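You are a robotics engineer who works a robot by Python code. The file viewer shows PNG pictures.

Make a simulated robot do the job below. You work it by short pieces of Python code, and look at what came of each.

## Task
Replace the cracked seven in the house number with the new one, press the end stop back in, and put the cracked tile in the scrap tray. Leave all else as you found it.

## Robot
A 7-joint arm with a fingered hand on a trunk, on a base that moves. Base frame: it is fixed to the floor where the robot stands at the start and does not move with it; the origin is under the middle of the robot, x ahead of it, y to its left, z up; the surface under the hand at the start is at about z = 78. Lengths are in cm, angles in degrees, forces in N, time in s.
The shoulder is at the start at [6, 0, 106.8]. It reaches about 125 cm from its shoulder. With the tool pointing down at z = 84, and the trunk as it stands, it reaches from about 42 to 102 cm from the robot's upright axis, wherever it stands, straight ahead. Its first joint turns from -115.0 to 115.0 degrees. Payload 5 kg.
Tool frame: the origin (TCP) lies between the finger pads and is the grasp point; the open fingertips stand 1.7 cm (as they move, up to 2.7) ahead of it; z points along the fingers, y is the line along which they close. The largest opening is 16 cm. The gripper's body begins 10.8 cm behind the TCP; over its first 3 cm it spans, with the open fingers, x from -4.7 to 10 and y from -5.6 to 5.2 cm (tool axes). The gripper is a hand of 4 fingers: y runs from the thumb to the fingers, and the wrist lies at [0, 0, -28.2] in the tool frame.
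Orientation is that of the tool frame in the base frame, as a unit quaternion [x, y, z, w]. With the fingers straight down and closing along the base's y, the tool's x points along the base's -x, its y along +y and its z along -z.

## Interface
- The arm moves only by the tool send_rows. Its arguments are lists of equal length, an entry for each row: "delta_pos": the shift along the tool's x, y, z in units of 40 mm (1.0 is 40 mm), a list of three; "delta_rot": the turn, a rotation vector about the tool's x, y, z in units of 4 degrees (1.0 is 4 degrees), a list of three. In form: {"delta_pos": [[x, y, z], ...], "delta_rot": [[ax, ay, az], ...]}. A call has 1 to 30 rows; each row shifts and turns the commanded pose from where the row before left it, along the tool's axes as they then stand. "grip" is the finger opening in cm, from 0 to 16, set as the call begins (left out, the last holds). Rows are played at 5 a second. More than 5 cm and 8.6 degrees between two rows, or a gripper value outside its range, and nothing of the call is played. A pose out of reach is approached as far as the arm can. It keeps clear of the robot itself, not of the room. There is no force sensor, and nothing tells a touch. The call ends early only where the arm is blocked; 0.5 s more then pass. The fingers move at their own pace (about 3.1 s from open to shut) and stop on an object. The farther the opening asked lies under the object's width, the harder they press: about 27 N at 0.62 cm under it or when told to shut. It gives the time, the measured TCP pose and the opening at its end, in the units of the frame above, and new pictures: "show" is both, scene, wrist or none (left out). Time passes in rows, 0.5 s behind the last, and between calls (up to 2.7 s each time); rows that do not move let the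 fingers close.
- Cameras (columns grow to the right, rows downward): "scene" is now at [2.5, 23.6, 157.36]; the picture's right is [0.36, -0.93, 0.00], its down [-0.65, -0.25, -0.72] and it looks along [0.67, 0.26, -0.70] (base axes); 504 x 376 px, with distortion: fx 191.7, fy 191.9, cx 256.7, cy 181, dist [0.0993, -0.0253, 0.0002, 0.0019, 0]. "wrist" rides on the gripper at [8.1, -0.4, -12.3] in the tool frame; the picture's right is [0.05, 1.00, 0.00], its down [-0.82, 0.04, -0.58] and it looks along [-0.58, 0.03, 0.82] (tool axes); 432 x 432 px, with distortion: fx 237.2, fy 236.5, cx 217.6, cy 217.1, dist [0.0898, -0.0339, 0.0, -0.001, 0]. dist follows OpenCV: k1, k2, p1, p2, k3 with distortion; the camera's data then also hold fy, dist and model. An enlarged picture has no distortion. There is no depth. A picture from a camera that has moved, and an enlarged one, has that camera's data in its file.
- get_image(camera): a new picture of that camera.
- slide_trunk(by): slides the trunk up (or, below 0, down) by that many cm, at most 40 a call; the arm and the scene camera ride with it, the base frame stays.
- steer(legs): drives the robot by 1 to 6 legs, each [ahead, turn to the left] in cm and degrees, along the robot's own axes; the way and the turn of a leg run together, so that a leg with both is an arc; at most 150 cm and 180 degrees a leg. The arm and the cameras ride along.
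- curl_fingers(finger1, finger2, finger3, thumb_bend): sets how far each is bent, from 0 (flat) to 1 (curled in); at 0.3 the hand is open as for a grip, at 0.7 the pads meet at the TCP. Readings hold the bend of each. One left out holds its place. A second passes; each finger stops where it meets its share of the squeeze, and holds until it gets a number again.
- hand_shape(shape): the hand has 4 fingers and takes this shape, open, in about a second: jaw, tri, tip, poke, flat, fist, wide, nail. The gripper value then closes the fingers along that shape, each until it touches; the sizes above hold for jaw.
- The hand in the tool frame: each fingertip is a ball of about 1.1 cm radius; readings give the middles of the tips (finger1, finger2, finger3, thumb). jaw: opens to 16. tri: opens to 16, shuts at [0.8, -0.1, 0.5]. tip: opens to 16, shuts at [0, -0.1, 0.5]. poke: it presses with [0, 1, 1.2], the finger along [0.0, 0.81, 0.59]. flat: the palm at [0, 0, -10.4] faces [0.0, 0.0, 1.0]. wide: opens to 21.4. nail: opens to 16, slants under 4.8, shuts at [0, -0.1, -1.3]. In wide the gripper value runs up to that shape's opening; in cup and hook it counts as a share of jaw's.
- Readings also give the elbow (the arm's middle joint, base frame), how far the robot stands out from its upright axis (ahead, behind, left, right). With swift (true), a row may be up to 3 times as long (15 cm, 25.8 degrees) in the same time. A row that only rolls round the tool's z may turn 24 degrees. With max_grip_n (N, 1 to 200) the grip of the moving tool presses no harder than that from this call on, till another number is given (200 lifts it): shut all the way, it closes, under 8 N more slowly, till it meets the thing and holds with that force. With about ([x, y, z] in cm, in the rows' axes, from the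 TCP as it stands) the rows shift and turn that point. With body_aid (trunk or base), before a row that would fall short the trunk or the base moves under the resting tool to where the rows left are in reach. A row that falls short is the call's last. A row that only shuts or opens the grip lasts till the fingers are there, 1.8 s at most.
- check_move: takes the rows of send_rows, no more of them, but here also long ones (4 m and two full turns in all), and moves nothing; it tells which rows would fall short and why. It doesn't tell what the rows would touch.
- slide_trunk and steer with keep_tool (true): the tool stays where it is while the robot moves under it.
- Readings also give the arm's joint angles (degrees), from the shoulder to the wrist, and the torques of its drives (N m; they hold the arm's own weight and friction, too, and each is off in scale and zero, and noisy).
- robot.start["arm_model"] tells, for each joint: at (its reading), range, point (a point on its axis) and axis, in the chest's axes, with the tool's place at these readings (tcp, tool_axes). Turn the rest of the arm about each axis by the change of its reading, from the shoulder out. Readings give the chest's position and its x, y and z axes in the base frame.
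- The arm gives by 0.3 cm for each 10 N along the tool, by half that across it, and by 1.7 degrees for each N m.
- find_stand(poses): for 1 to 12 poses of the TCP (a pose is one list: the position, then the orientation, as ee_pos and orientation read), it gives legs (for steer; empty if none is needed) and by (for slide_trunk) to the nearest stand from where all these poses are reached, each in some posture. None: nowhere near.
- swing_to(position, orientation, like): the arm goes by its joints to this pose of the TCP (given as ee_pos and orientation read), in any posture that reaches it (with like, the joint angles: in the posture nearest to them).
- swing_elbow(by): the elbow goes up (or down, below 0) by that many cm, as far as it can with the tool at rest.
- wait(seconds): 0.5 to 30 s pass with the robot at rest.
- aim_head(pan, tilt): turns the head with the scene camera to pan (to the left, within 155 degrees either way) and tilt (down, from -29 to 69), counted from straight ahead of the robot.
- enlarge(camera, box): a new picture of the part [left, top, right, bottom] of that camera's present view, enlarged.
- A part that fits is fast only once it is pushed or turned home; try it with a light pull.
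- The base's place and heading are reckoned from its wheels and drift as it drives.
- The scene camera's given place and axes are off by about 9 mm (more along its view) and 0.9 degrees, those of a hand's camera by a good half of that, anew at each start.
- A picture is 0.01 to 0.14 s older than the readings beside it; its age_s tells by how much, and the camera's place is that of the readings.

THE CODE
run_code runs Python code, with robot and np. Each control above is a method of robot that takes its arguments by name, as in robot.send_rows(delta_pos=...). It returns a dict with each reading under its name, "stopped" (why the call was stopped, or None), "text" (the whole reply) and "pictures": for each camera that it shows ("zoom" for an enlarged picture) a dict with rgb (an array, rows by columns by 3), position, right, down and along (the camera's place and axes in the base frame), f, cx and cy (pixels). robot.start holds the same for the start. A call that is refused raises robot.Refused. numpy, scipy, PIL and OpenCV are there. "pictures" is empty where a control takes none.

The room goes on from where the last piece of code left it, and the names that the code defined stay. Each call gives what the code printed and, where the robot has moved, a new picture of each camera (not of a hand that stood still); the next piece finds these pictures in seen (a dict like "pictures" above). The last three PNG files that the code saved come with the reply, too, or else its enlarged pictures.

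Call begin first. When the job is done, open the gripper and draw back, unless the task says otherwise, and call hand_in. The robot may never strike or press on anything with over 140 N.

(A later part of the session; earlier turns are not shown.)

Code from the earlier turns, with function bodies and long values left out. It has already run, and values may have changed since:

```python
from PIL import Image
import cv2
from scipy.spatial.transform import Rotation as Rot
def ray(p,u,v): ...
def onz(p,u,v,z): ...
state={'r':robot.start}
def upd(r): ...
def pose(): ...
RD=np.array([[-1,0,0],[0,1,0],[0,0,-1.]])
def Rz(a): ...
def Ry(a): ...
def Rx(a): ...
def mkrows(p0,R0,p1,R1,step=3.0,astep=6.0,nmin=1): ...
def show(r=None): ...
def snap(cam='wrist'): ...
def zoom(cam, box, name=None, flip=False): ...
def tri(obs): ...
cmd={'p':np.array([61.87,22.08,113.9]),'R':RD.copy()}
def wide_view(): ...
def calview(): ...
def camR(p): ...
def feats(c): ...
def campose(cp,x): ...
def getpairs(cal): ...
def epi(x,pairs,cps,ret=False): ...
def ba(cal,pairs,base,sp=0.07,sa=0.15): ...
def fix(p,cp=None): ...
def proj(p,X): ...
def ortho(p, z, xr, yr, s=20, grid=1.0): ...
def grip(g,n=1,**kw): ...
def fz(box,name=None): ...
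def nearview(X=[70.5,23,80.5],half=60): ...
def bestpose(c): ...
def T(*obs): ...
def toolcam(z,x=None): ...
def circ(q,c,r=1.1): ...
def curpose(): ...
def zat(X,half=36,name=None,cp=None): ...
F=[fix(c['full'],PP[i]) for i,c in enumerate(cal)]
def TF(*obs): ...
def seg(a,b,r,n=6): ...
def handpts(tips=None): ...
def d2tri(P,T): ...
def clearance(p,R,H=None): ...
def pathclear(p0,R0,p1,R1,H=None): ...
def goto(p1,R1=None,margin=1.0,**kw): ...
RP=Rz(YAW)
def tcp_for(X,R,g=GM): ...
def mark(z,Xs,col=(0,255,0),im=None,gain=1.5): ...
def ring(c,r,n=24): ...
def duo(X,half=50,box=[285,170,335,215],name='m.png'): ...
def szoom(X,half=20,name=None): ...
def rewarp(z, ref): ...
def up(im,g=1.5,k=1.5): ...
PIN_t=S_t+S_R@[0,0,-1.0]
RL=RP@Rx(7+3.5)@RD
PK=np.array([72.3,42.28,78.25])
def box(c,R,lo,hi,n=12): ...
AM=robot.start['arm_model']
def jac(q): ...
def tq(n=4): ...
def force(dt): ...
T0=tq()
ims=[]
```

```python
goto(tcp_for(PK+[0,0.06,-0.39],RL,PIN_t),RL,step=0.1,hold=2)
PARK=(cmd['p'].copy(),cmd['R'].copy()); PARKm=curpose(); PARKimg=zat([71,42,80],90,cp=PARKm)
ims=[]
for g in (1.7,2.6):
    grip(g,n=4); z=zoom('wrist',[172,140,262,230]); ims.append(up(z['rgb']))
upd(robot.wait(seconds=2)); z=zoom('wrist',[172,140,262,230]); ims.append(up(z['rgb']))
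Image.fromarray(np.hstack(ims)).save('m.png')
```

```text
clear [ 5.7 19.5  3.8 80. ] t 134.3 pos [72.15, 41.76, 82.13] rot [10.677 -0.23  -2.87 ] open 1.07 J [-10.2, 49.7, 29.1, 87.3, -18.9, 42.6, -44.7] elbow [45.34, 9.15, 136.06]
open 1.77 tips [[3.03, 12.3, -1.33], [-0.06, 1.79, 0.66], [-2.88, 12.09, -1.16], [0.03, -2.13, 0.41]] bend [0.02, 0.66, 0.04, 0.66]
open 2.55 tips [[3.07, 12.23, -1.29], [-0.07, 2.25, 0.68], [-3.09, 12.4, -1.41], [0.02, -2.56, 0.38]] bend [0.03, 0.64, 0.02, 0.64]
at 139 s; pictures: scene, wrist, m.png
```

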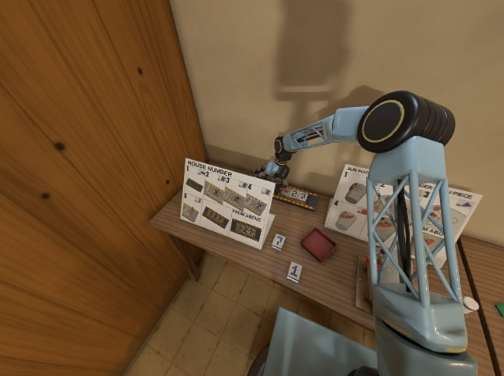

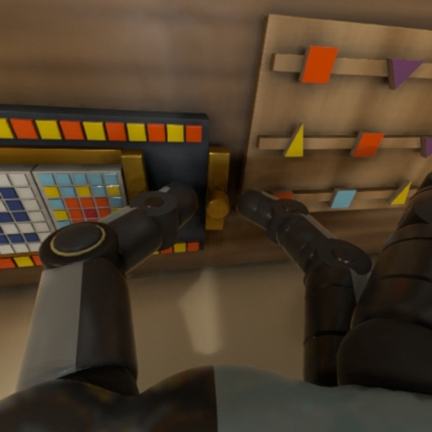

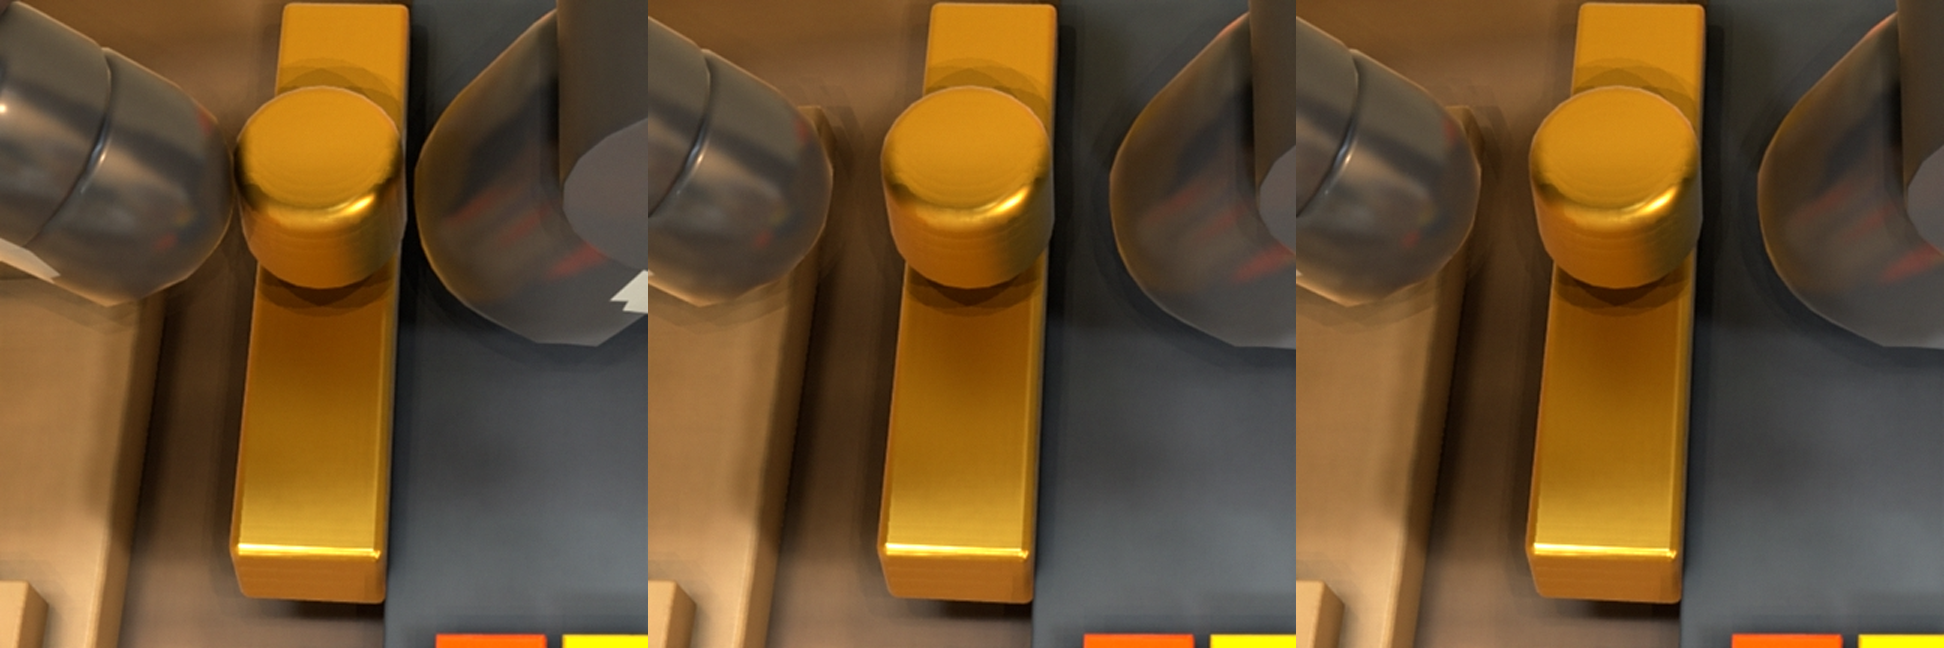

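```python
grip(3.2,n=2)
goto(cmd['p']-cmd['R'][:,2]*2.5,step=0.5)
goto(cmd['p']+[-1,0,4],step=1.5)
print('c2 top',tri([(F[1],51,159),(F[2],619-432,260),(F[4],130,713-432),(F[5],624-432,706-432),(F[0],125,244)]))
print('c2 bot',tri([(F[1],172,27),(F[2],592-432,120),(F[3],1021-864,160),(F[4],157,564-432),(F[5],608-432,577-432),(F[0],162,79)]))
R0=RP@RD
goto([69,27,90],R0,step=2.5,astep=3,hold=1)
grip(2.0,n=3)
H1=zat([71.6,23,80],70)
goto([71.85,24.2,85.5],R0,step=1,hold=2)
H2=zat([71.6,23,80],70)
Image.fromarray(np.hstack([ortho(H1,79.6,(65,78),(16,29),55),ortho(H2,81,(65,78),(16,29),55)])).save('m.png')
```

```text
open 3.07 tips [[3.07, 12.23, -1.29], [0.01, 2.62, 0.56], [-3.09, 12.4, -1.41], [0.01, -2.83, 0.4]] bend [0.03, 0.62, 0.02, 0.62]
clear [ 5.8 19.5  3.8 80. ] t 141.7 pos [72.15, 41.59, 84.48] rot [10.677 -0.23  -2.87 ] open 3.07 J [-8.9, 48.3, 30.8, 87.3, -19.4, 44.5, -44.3] elbow [44.89, 8.54, 137.26]
clear [ 5.8 19.6  3.9 82.5] t 142.7 pos [70.89, 41.51, 88.53] rot [10.677 -0.23  -2.87 ] open 3.07 J [-8.2, 44.6, 32.0, 88.6, -18.1, 46.7, -44.2] elbow [43.51, 7.59, 139.82]
c2 top (array([ 74.452,  11.374, 104.113]), [0.05, 0.16, 0.32, 0.1, 0.12])
c2 bot (array([59.113, 12.225, 78.612]), [0.43, 0.25, 0.04, 0.1, 0.08, 0.24])
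clear [ 5.2  7.2  4.9 86.4] t 144.3 pos [68.77, 27.04, 89.99] rot [ 0.458  0.    -2.864] open 3.08 J [-2.5, 36.7, 28.3, 98.5, -21.1, 50.0, -47.4] elbow [38.7, 3.42, 144.41]
open 2.15 tips [[3.05, 12.42, -1.32], [0.01, 2.11, 0.58], [-3.02, 12.42, -1.39], [0.01, -2.21, 0.35]] bend [0.01, 0.65, 0.01, 0.65]
clear [ 8.6  4.7  4.  83.8] t 147.5 pos [71.69, 24.16, 85.52] rot [ 0.229  0.115 -2.75 ] open 2.15 J [-1.4, 41.3, 26.4, 96.5, -23.0, 47.7, -49.4] elbow [41.8, 2.76, 141.46]
at 148 s; pictures: scene, wrist, m.png
```

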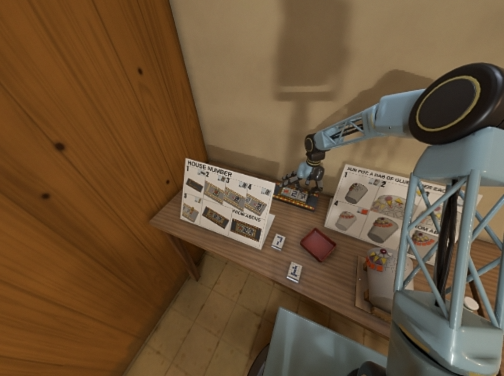

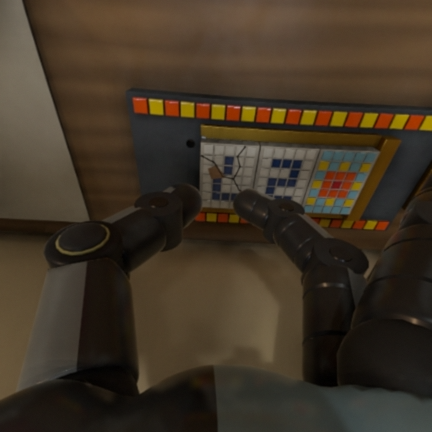

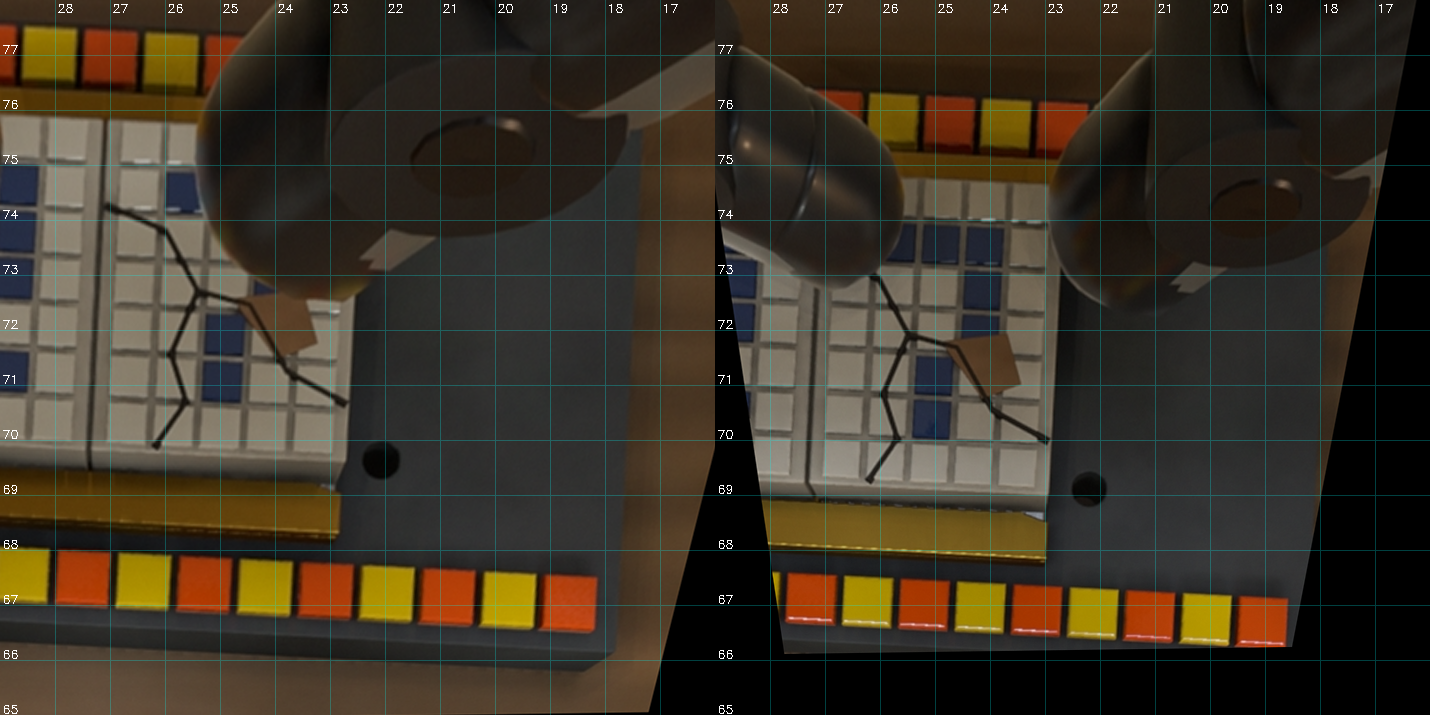

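```python
def clearance(p,R,H=None):
    H=handpts() if H is None else H; W=p+H[:,:3]@R.T; r=H[:,3]
    d1=np.hypot(d2tri(W[:,[0,2]],[(38.5,78),(54,105),(58.3,78)]),np.maximum(35.5-W[:,1],0))-r
    d2=np.hypot(d2tri(W[:,[0,2]],[(59,78),(74.4,104.5),(78.3,78)]),np.maximum(W[:,1]-(12.3-0.05*np.clip(W[:,0]-59,0,15)),0))-r
    return np.array([d1.min(),d2.min(),(81.3-W[:,0]-r).min(),(W[:,2]-r).min()])
def touch_down(fmax,dz=0.1,nmax=10,d=(0,0,-1),T0=None):
    d=np.array(d,float); T0=tq(3) if T0 is None else T0
    for i in range(nmax):
        r=goto(cmd['p']+d*dz,step=0.1,hold=1,quiet=True); t=tq(2); f=force(t-T0); cp=curpose()
        print(cmd['p'],'err',cp[0]-cmd['p'],'F',f)
        if -f@d>fmax: break
    return T0
goto([71.95,23.9,83.4],R0,step=0.4,hold=1)
T0=touch_down(3.5)
z=duo([71.6,23.5,80.5],50)
```

```text
clear [10.9  5.   3.8 81.7] t 149.3 pos [71.92, 24.02, 83.38] rot [ 0.229  0.115 -2.75 ] open 2.15 J [-1.7, 42.8, 25.6, 96.8, -23.8, 45.9, -49.1] elbow [42.73, 2.95, 140.94]
[71.95 23.9  83.3 ] err [-0.117  0.137  0.001] F [ 0.132 -0.111  0.085]
[71.95 23.9  83.2 ] err [-0.086  0.019  0.042] F [ 0.007  0.066 -0.194]
[71.95 23.9  83.1 ] err [-0.047  0.039  0.035] F [-0.055 -0.1    0.097]
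[71.95 23.9  83.  ] err [-0.01   0.065 -0.025] F [-0.068  0.002  0.002]
[71.95 23.9  82.9 ] err [-0.082  0.053  0.102] F [ 0.019 -0.09   0.318]
[71.95 23.9  82.8 ] err [-0.031  0.141  0.075] F [-0.281  0.414  2.255]
[71.95 23.9  82.7 ] err [-0.1    0.097  0.137] F [-0.25  -0.139  3.62 ]
pose err [-0.1    0.097  0.137] [ 0.278  0.115 -0.098] tq [1.04, -28.35, 4.36, -11.46, -0.33, -0.12, -0.29]
at 162 s; pictures: scene, wrist, m.png
```

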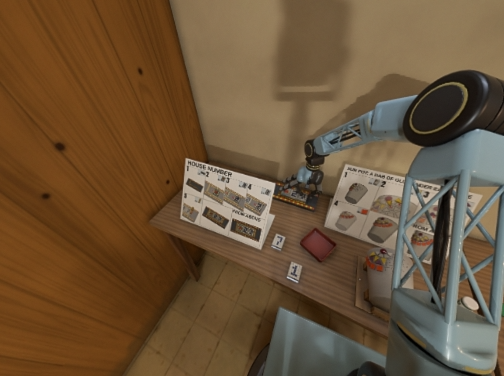

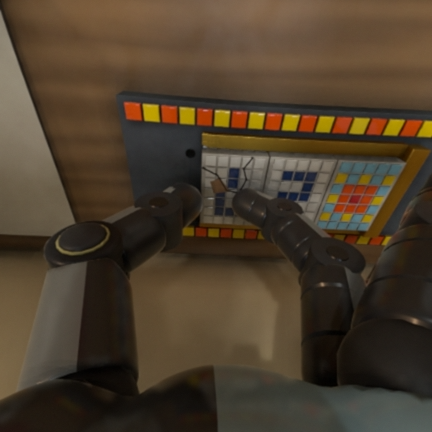

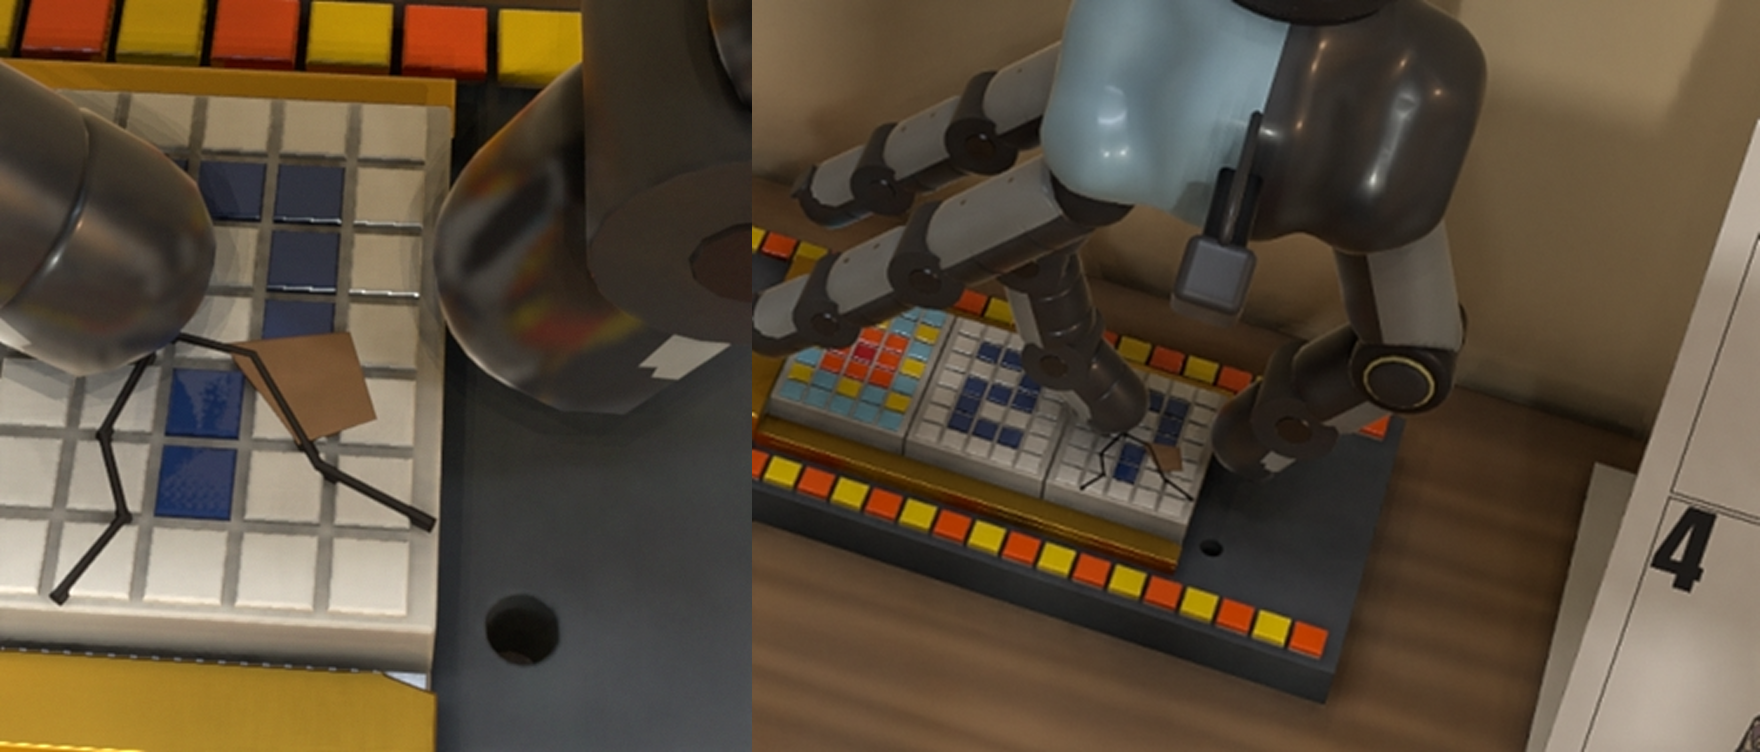

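```python
EY=RP[:,1].copy(); EX=RP[:,0].copy()
goto(cmd['p']-EY*1.0,step=0.15,hold=1); print('F',force(tq(2)-T0))
z=duo([71.6,23.5,80.5],60)
```

```text
clear [10.7  4.   3.9 80.8] t 163.6 pos [71.99, 23.2, 82.91] rot [ 0.573  0.    -2.75 ] open 1.96 J [-0.9, 42.9, 25.6, 97.5, -23.8, 44.9, -49.7] elbow [42.74, 2.42, 140.85]
F [0.641 0.916 4.443]
pose err [-0.047  0.129  0.168] [ 0.312 -0.009  0.009] tq [0.89, -28.57, 3.13, -10.66, -0.4, 0.26, -0.31]
at 165 s; pictures: scene, wrist, m.png
```

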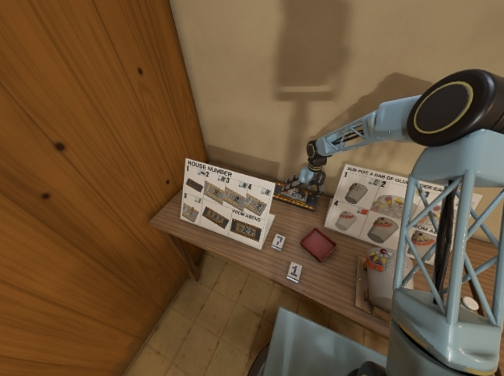

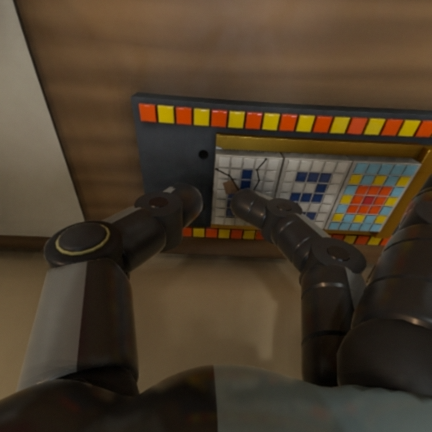

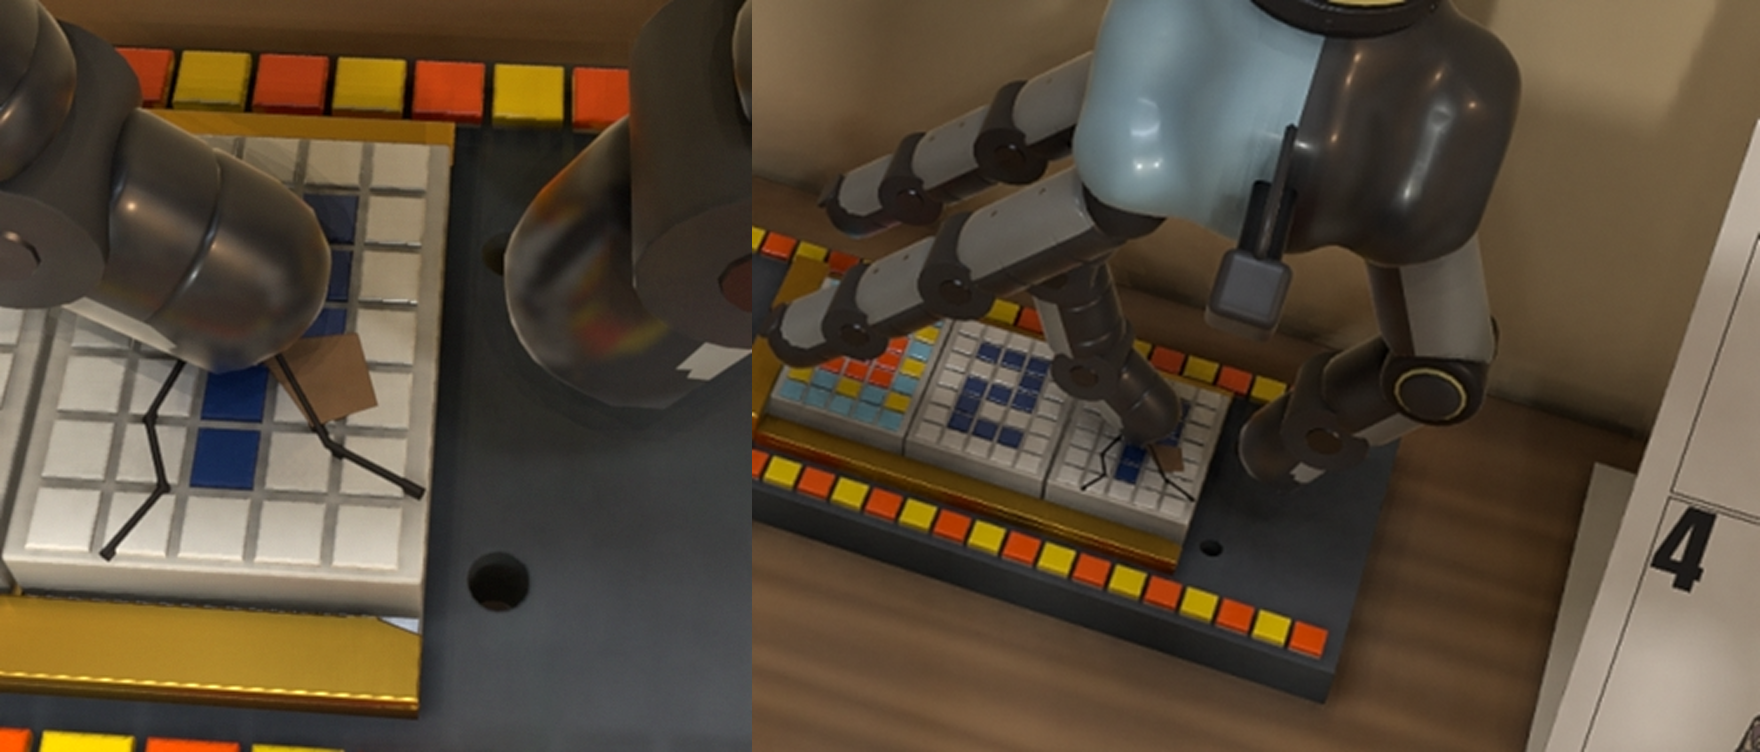

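```python
goto(cmd['p']+[0,0,1.5],step=0.5)
goto([71,30,90],step=2)
ims=[]
for b in (0.3,0.15):
    r=upd(robot.curl_fingers(finger1=0,finger2=0,finger3=0,thumb_bend=b)); r=upd(robot.wait(seconds=1)); print(r['fingertips'],r['bend'])
    s=szoom(cmd['p']+cmd['R']@np.array(r['fingertips'][3]),14); ims.append(cv2.resize(np.clip(s['rgb']*1.5,0,255).astype(np.uint8),None,fx=1.8,fy=1.8,interpolation=cv2.INTER_CUBIC))
Image.fromarray(np.hstack(ims)).save('m.png')
```

```text
clear [10.7  4.   3.9 81.1] t 165.7 pos [71.96, 23.02, 84.23] rot [ 0.344  0.115 -2.864] open 1.94 J [-0.7, 41.9, 25.9, 97.3, -23.4, 46.2, -50.0] elbow [41.99, 2.16, 141.47]
clear [ 7.7  4.4  3.9 82.7] t 167.2 pos [70.83, 30.12, 90.03] rot [ 0.229  0.229 -2.864] open 1.94 J [-5.8, 39.5, 27.5, 92.9, -21.4, 52.9, -46.3] elbow [40.71, 5.49, 142.85]
[[3.04, 12.6, -1.6], [0.0, 10.19, -0.03], [-2.95, 12.49, -1.68], [-0.02, -7.52, 0.88]] [0.0, 0.23, 0.0, 0.34]
[[3.03, 12.72, -1.66], [0.0, 12.4, -1.51], [-2.95, 12.49, -1.68], [-0.04, -10.62, -0.4]] [0.0, 0.01, 0.0, 0.14]
at 172 s; pictures: scene, wrist, m.png
```

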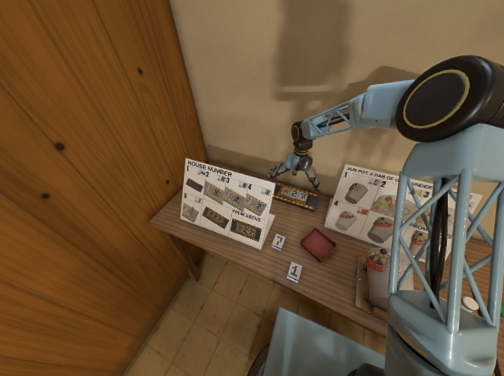

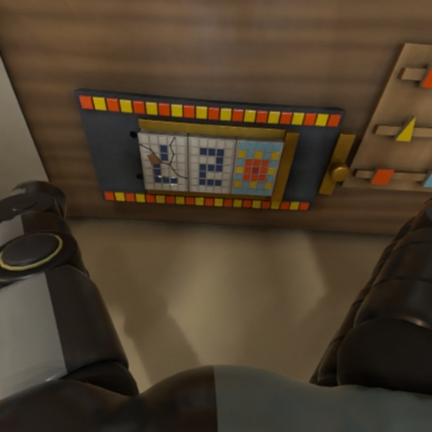

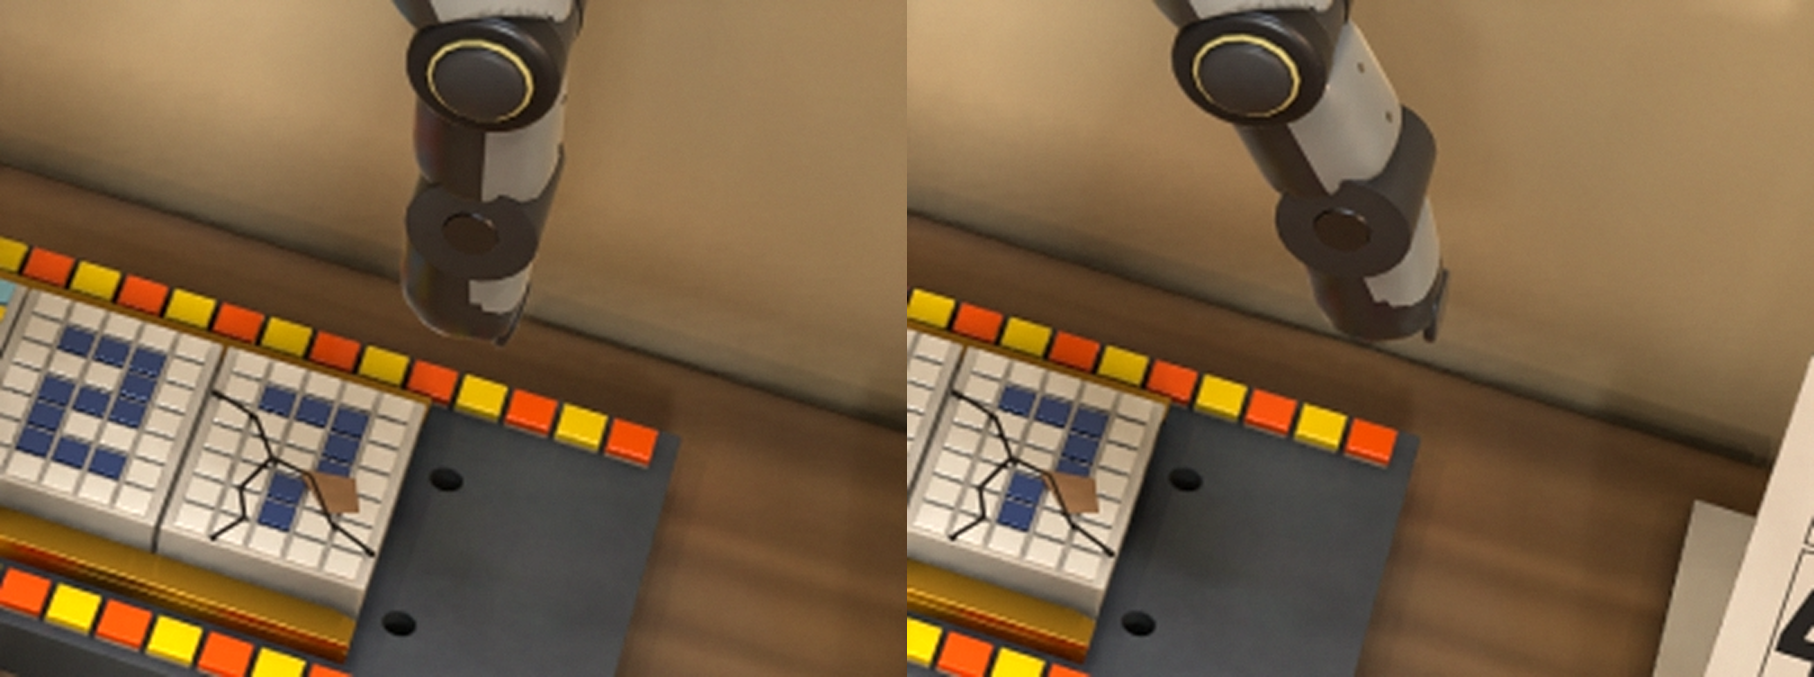

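```python
TH=np.array([-0.03,-10.62,-0.4]); RT=RP@Rx(2)@RD
goto(tcp_for([71.95,25.9,86],RT,TH),RT,step=2)
goto(tcp_for([71.95,25.9,82.7],RT,TH),RT,step=0.6,hold=1)
T0=touch_down(3.5)
print(state['r']['fingertips'])
def duo2(X,half=60,name='m.png',sb=[278,175,328,215]): return duo(X,half,sb,name)
goto(cmd['p']-EY*1.0,step=0.15,hold=1); print('F',force(tq(2)-T0),state['r']['fingertips'])
z=duo2([71.6,25,80.5],80)
```

```text
clear [ 6.6  6.7  3.4 84.7] t 173.2 pos [72.3, 36.68, 86.13] rot [ 1.833  0.229 -2.864] open 22.05 J [-10.9, 45.9, 26.7, 86.8, -22.0, 51.8, -43.2] elbow [43.31, 9.14, 138.7]
clear [ 6.2 12.9  3.4 81.4] t 174.7 pos [72.19, 36.65, 82.61] rot [ 1.947  0.344 -2.864] open 22.05 J [-11.4, 48.1, 25.7, 87.4, -22.9, 49.0, -42.7] elbow [44.61, 9.84, 137.18]
[72.43  36.517 82.571] err [-0.084  0.069 -0.033] F [ 0.213 -0.019 -0.338]
[72.43  36.517 82.471] err [-0.141  0.182  0.023] F [ 0.008  0.123 -0.016]
[72.43  36.517 82.371] err [-0.141  0.182  0.104] F [ 0.072  0.121 -0.07 ]
[72.43  36.517 82.271] err [-0.077  0.055  0.07 ] F [ 0.001  0.113 -0.003]
[72.43  36.517 82.171] err [-0.053  0.114 -0.037] F [-0.008 -0.8    1.288]
[72.43  36.517 82.071] err [-0.012  0.148 -0.038] F [-0.072  0.035  1.733]
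[72.43  36.517 81.971] err [0.025 0.065 0.112] F [-0.556 -1.658  3.771]
[[3.03, 12.72, -1.66], [0.01, 12.59, -1.61], [-3.01, 12.7, -1.65], [0.01, -10.51, -0.3]]
clear [ 6.  12.1  3.4 80.6] t 189.4 pos [72.39, 35.8, 82.18] rot [ 0.917  0.115 -2.521] open 21.73 J [-11.5, 48.2, 25.1, 87.7, -23.4, 49.1, -42.6] elbow [44.54, 9.95, 137.18]
F [-0.511  2.019  5.51 ] [[3.03, 12.72, -1.66], [0.01, 12.59, -1.61], [-3.01, 12.7, -1.65], [0.0, -10.36, -0.08]]
pose err [0.006 0.221 0.17 ] [-0.739  0.111  0.061] tq [2.56, -29.81, 2.81, -11.01, -0.37, 0.05, -0.24]
at 190 s; pictures: scene, wrist, m.png
```

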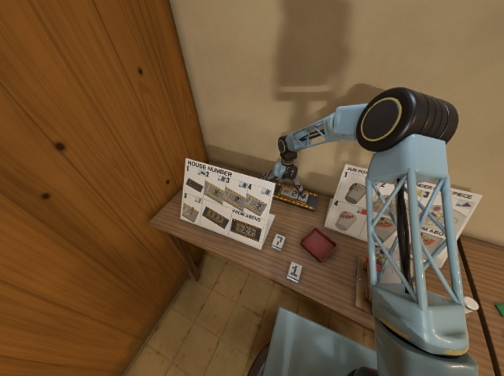

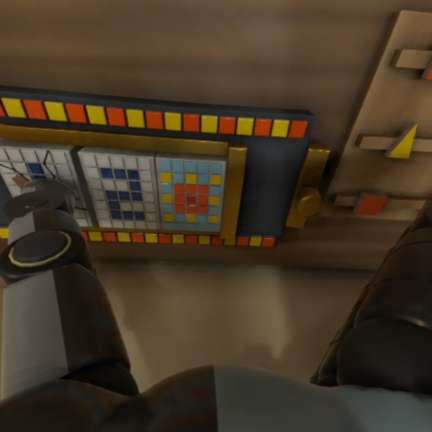

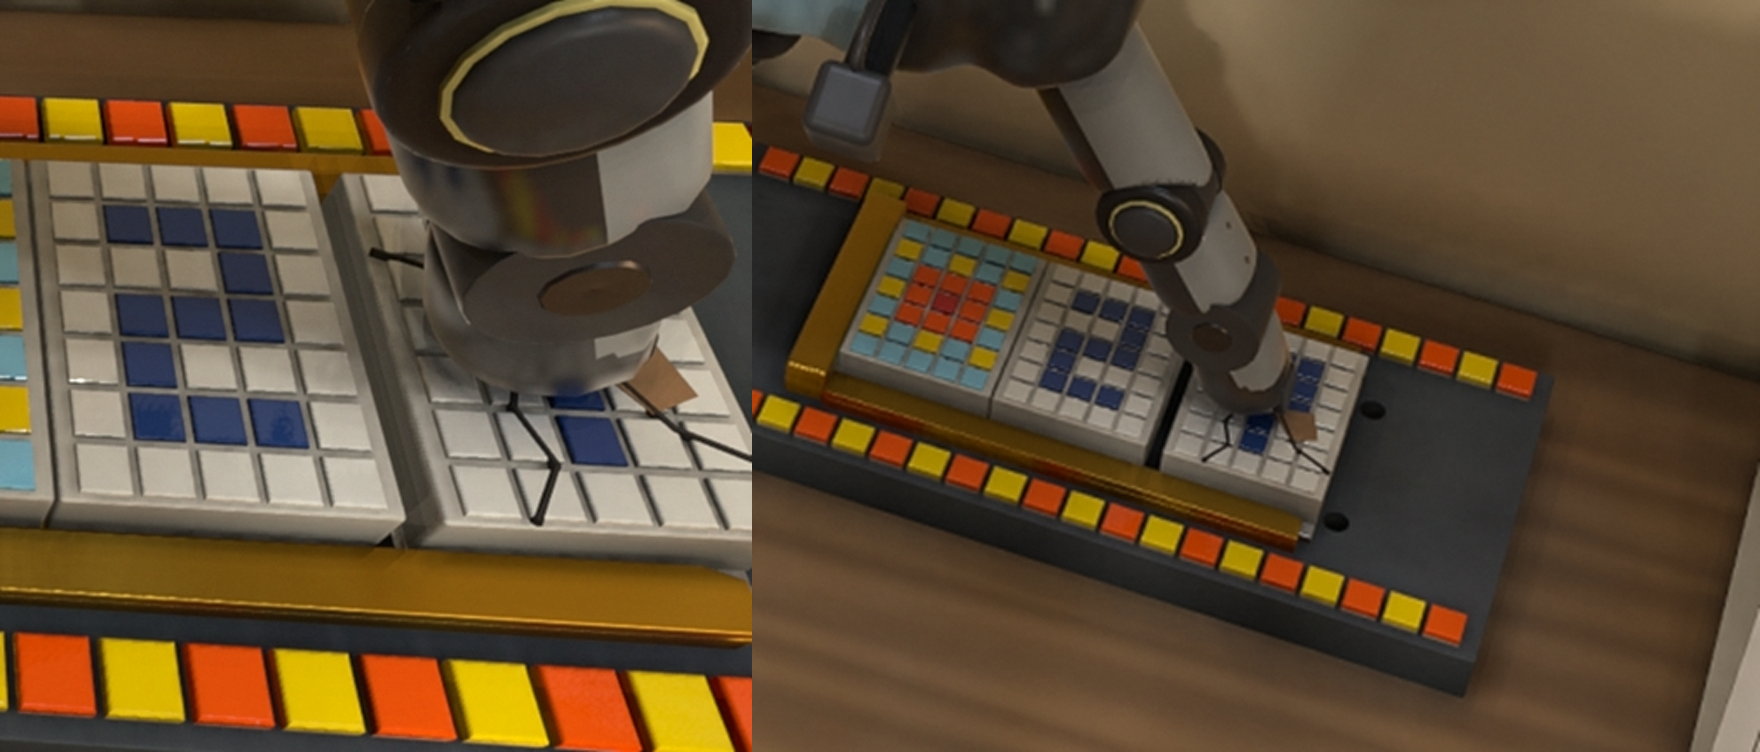

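```python
goto(cmd['p']-EY*2.0,step=0.2,hold=1); print('F',force(tq(2)-T0),state['r']['fingertips'])
z=duo2([71.6,25,80.5],80)
```

```text
clear [ 6.  10.2  3.5 80.4] t 192.6 pos [72.14, 33.72, 82.24] rot [ 0.917  0.    -2.521] open 21.67 J [-9.9, 47.2, 25.1, 89.7, -23.4, 48.0, -43.7] elbow [44.35, 8.54, 137.95]
F [-0.464  2.188  6.241] [[3.03, 12.72, -1.66], [0.01, 12.59, -1.61], [-3.01, 12.7, -1.65], [-0.03, -10.25, -0.11]]
pose err [-0.176  0.222  0.246] [-0.679  0.096  0.09 ] tq [2.93, -29.45, 2.76, -11.09, -0.4, 0.04, -0.29]
at 194 s; pictures: scene, wrist, m.png
```

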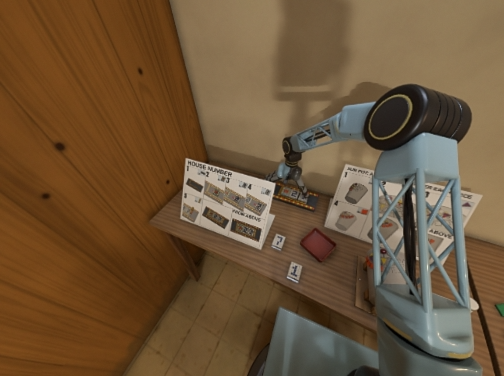

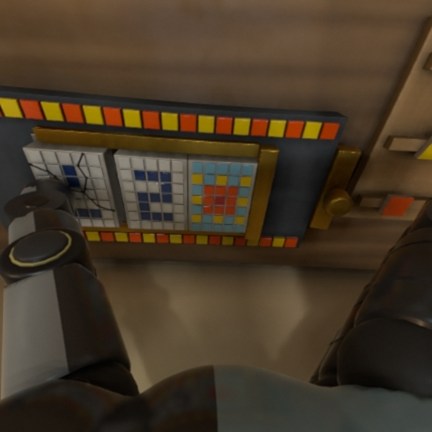

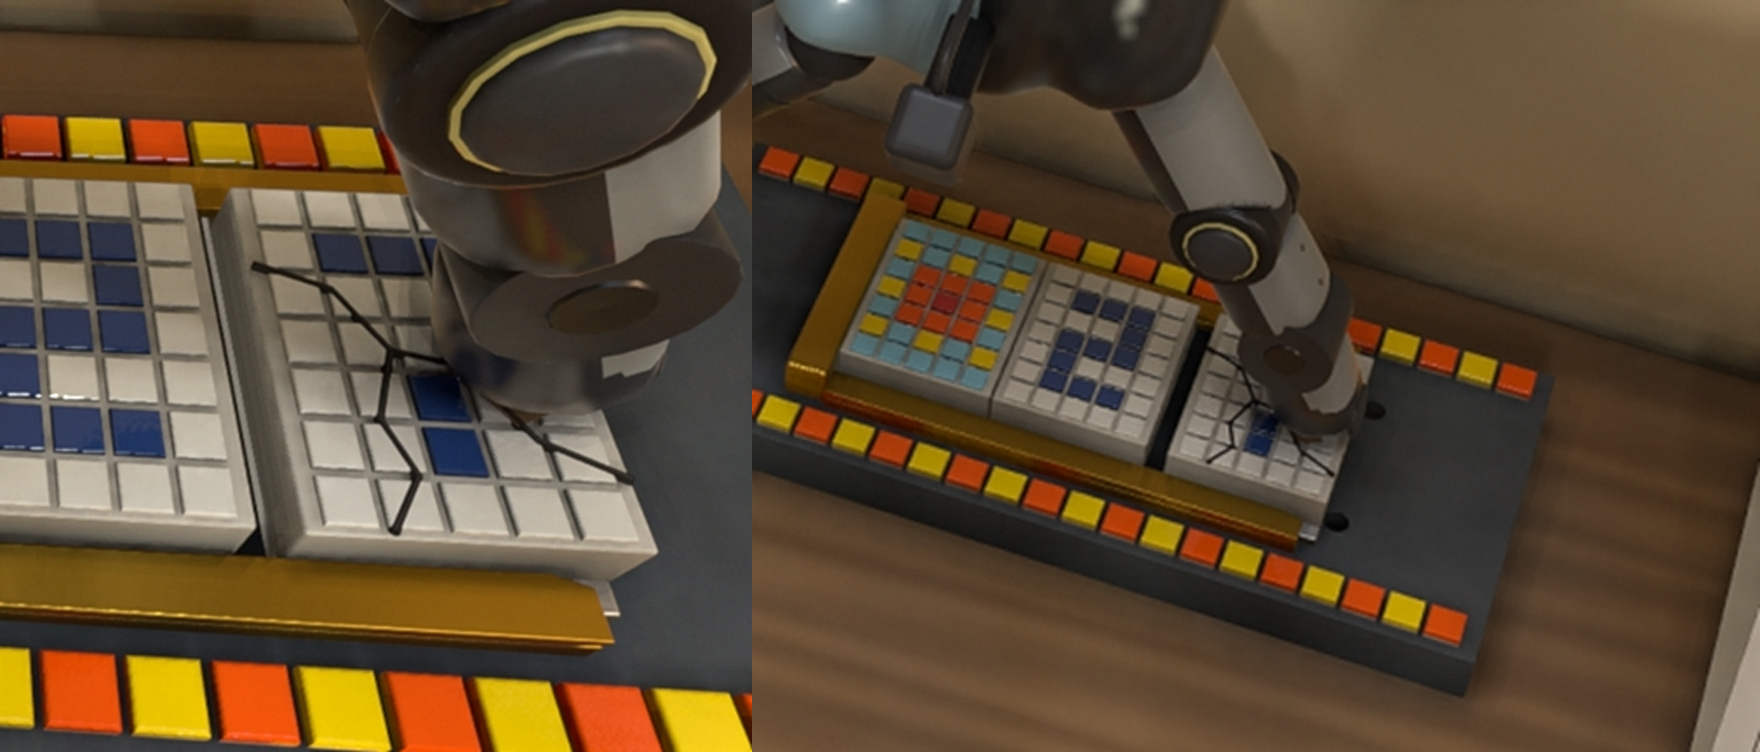

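```python
goto(cmd['p']+[0,0,1.5],step=0.5)
goto([71,30,90],R0,step=2)
r=upd(robot.hand_shape(shape='tip')); grip(4.5,n=8); print(upd(robot.wait(seconds=1))['fingertips'])
goto([71.5,25.5,88],R0,step=1.5,hold=2)
H3=zat([71.6,26,81],60)
s=szoom(cmd['p']+cmd['R']@[0,3.3,1.5],14)
Image.fromarray(np.hstack([ortho(H3,81,(67,77),(20,32),70),cv2.resize(np.clip(s['rgb']*1.5,0,255).astype(np.uint8),(938,700),interpolation=cv2.INTER_CUBIC)])).save('m.png')
```

```text
clear [ 6.3 10.3  3.6 80.5] t 194.6 pos [72.23, 33.57, 83.42] rot [ 1.833  0.229 -2.978] open 21.67 J [-8.9, 46.2, 25.9, 90.1, -22.5, 48.2, -44.4] elbow [44.03, 7.92, 138.79]
clear [ 6.6  6.7  3.6 82.3] t 196.0 pos [70.85, 30.0, 89.97] rot [ 0.344  0.229 -2.635] open 21.67 J [-5.3, 39.6, 27.9, 93.1, -21.4, 52.9, -46.4] elbow [40.43, 5.43, 142.7]
open 4.53 tips [[2.97, 12.56, -1.57], [-0.01, 3.25, 0.61], [-2.99, 12.52, -1.55], [0.06, -3.53, 0.4]] bend [0.01, 0.59, 0.01, 0.58]
[[2.97, 12.56, -1.57], [-0.01, 3.25, 0.61], [-2.99, 12.52, -1.55], [0.06, -3.53, 0.4]]
clear [ 7.8  6.   4.3 86.3] t 203.5 pos [71.46, 25.59, 88.06] rot [ 0.     0.115 -2.75 ] open 4.53 J [-2.3, 39.6, 27.0, 95.6, -22.2, 50.2, -48.9] elbow [40.68, 3.47, 142.63]
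at 203 s; pictures: scene, wrist, m.png
```

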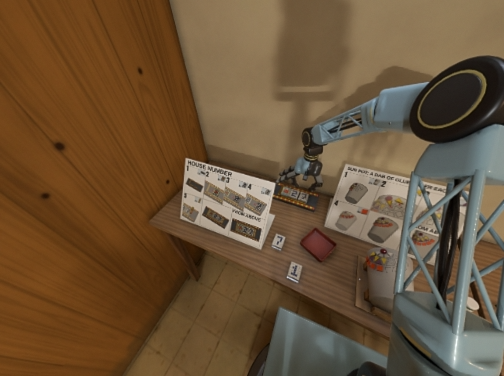

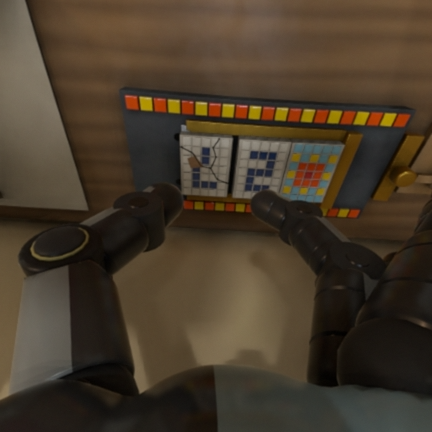

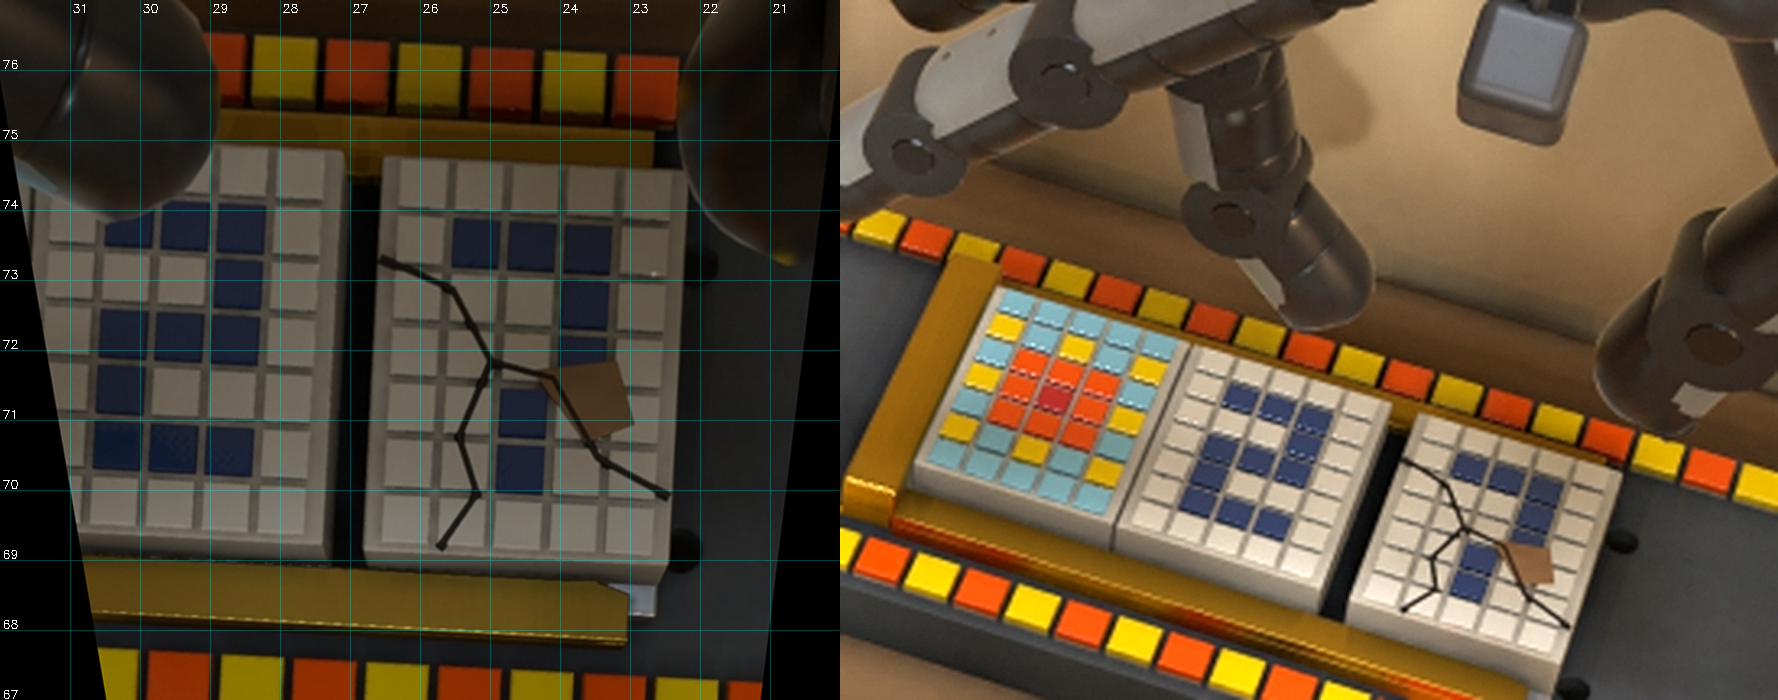

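```python
goto([71.85,23.5,84],R0,step=1)
goto([71.85,23.5,83.1],R0,step=0.3,hold=1)
T0=touch_down(1.2)
z=duo2([71.6,26,81],45,'m.png')
```

```text
clear [10.9  4.   4.  82.3] t 204.9 pos [71.99, 23.68, 84.03] rot [-0.115  0.115 -2.75 ] open 4.53 J [-1.5, 42.2, 25.6, 96.8, -23.6, 46.5, -49.4] elbow [42.41, 2.9, 141.33]
clear [10.8  4.   4.  81.4] t 206.0 pos [71.86, 23.58, 83.17] rot [-0.115  0.115 -2.75 ] open 4.53 J [-1.8, 42.8, 25.3, 97.1, -23.9, 45.7, -49.1] elbow [42.73, 2.78, 140.46]
[71.85 23.5  83.  ] err [-0.051  0.093  0.053] F [ 0.234  0.052 -0.047]
[71.85 23.5  82.9 ] err [0.01  0.123 0.014] F [ 0.254  0.    -0.608]
[71.85 23.5  82.8 ] err [ 0.016  0.061 -0.053] F [0.152 0.433 0.11 ]
[71.85 23.5  82.7 ] err [0.016 0.061 0.032] F [ 0.38   0.505 -0.511]
[71.85 23.5  82.6 ] err [-0.062  0.167  0.161] F [ 0.485 -0.09   1.278]
pose err [-0.062  0.167  0.161] [-0.003  0.076 -0.007] tq [0.91, -29.82, 4.52, -12.01, -0.2, -0.01, -0.3]
at 215 s; pictures: scene, wrist, m.png
```

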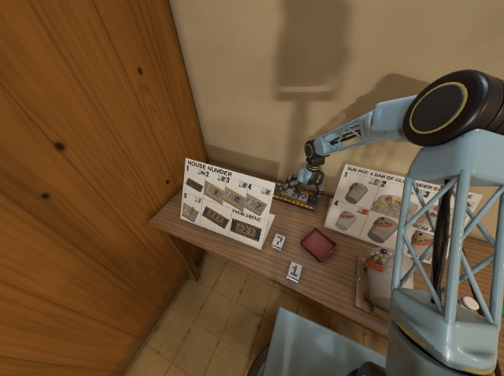

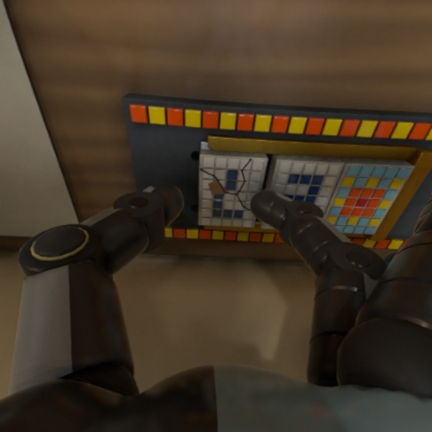

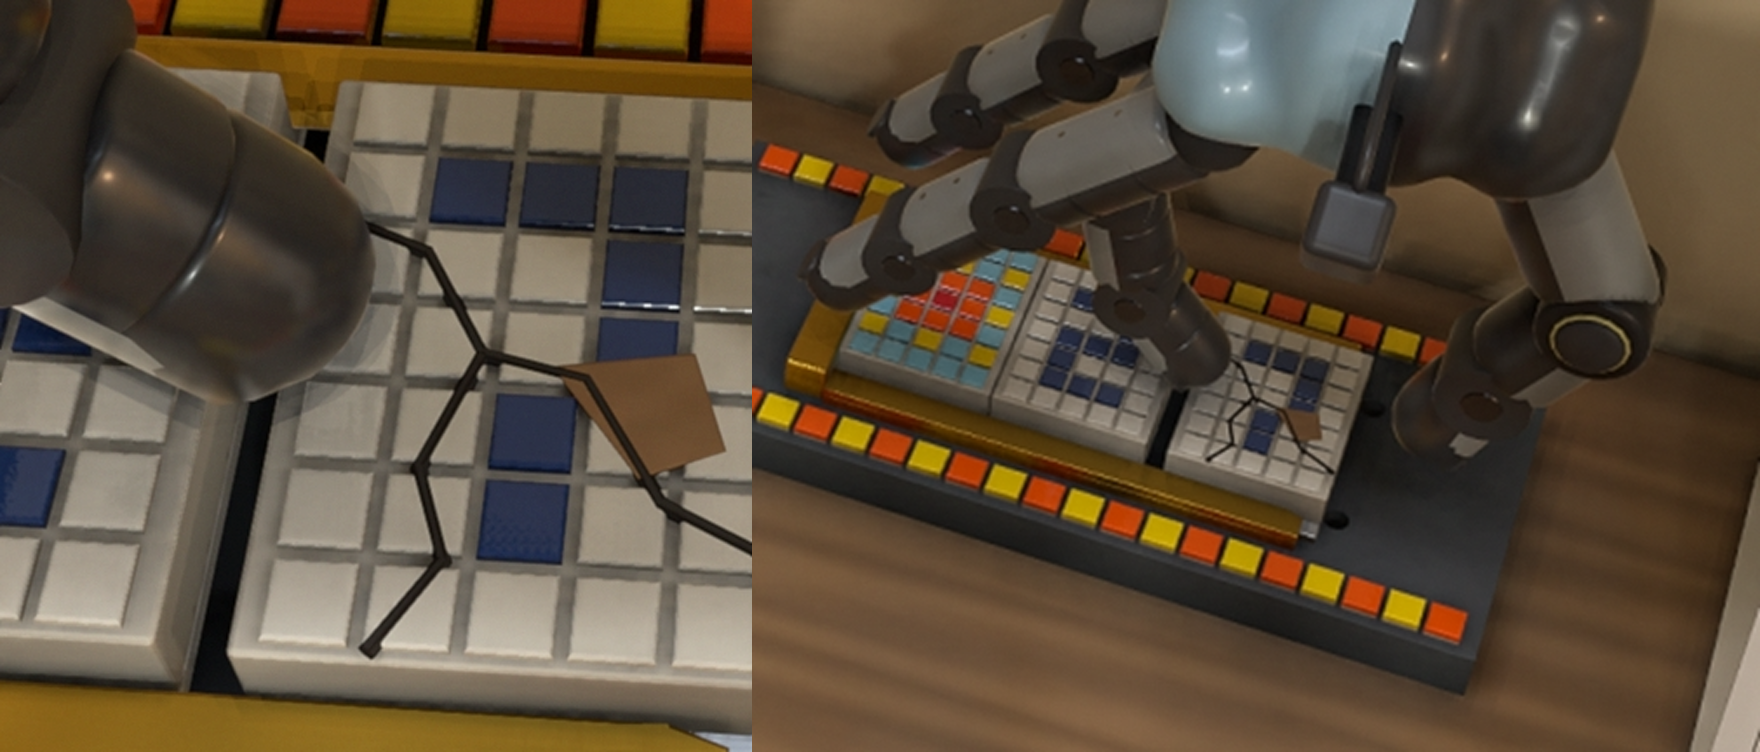

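```python
for i in range(2):
    goto(cmd['p']-EY*0.5+[0,0,-0.03],step=0.1,hold=1); print('F',force(tq(2)-T0),state['r']['fingertips'])
z=duo2([71.6,25,81],55,'m.png')
```

```text
clear [10.7  3.5  4.  80.9] t 217.0 pos [71.84, 23.31, 82.8] rot [ 0.344  0.    -2.635] open 4.66 J [-1.2, 42.9, 25.4, 97.5, -23.9, 44.9, -49.6] elbow [42.72, 2.55, 140.41]
F [-0.032  5.233  4.008] [[2.97, 12.56, -1.57], [0.07, 3.51, 0.68], [-2.99, 12.52, -1.55], [0.06, -3.53, 0.4]]
clear [10.7  3.   4.  80.8] t 219.6 pos [71.66, 22.86, 82.44] rot [ 0.     0.    -2.635] open 4.61 J [-1.2, 42.9, 25.0, 97.9, -24.2, 44.7, -49.5] elbow [42.72, 2.55, 140.41]
F [ 0.428  0.187 -0.004] [[2.97, 12.56, -1.57], [-0.03, 3.41, 0.6], [-2.99, 12.52, -1.55], [0.06, -3.53, 0.4]]
pose err [-0.096  0.29  -0.048] [-0.009  0.002  0.051] tq [0.58, -30.88, 4.3, -12.55, -0.37, 0.04, -0.28]
at 221 s; pictures: scene, wrist, m.png
```

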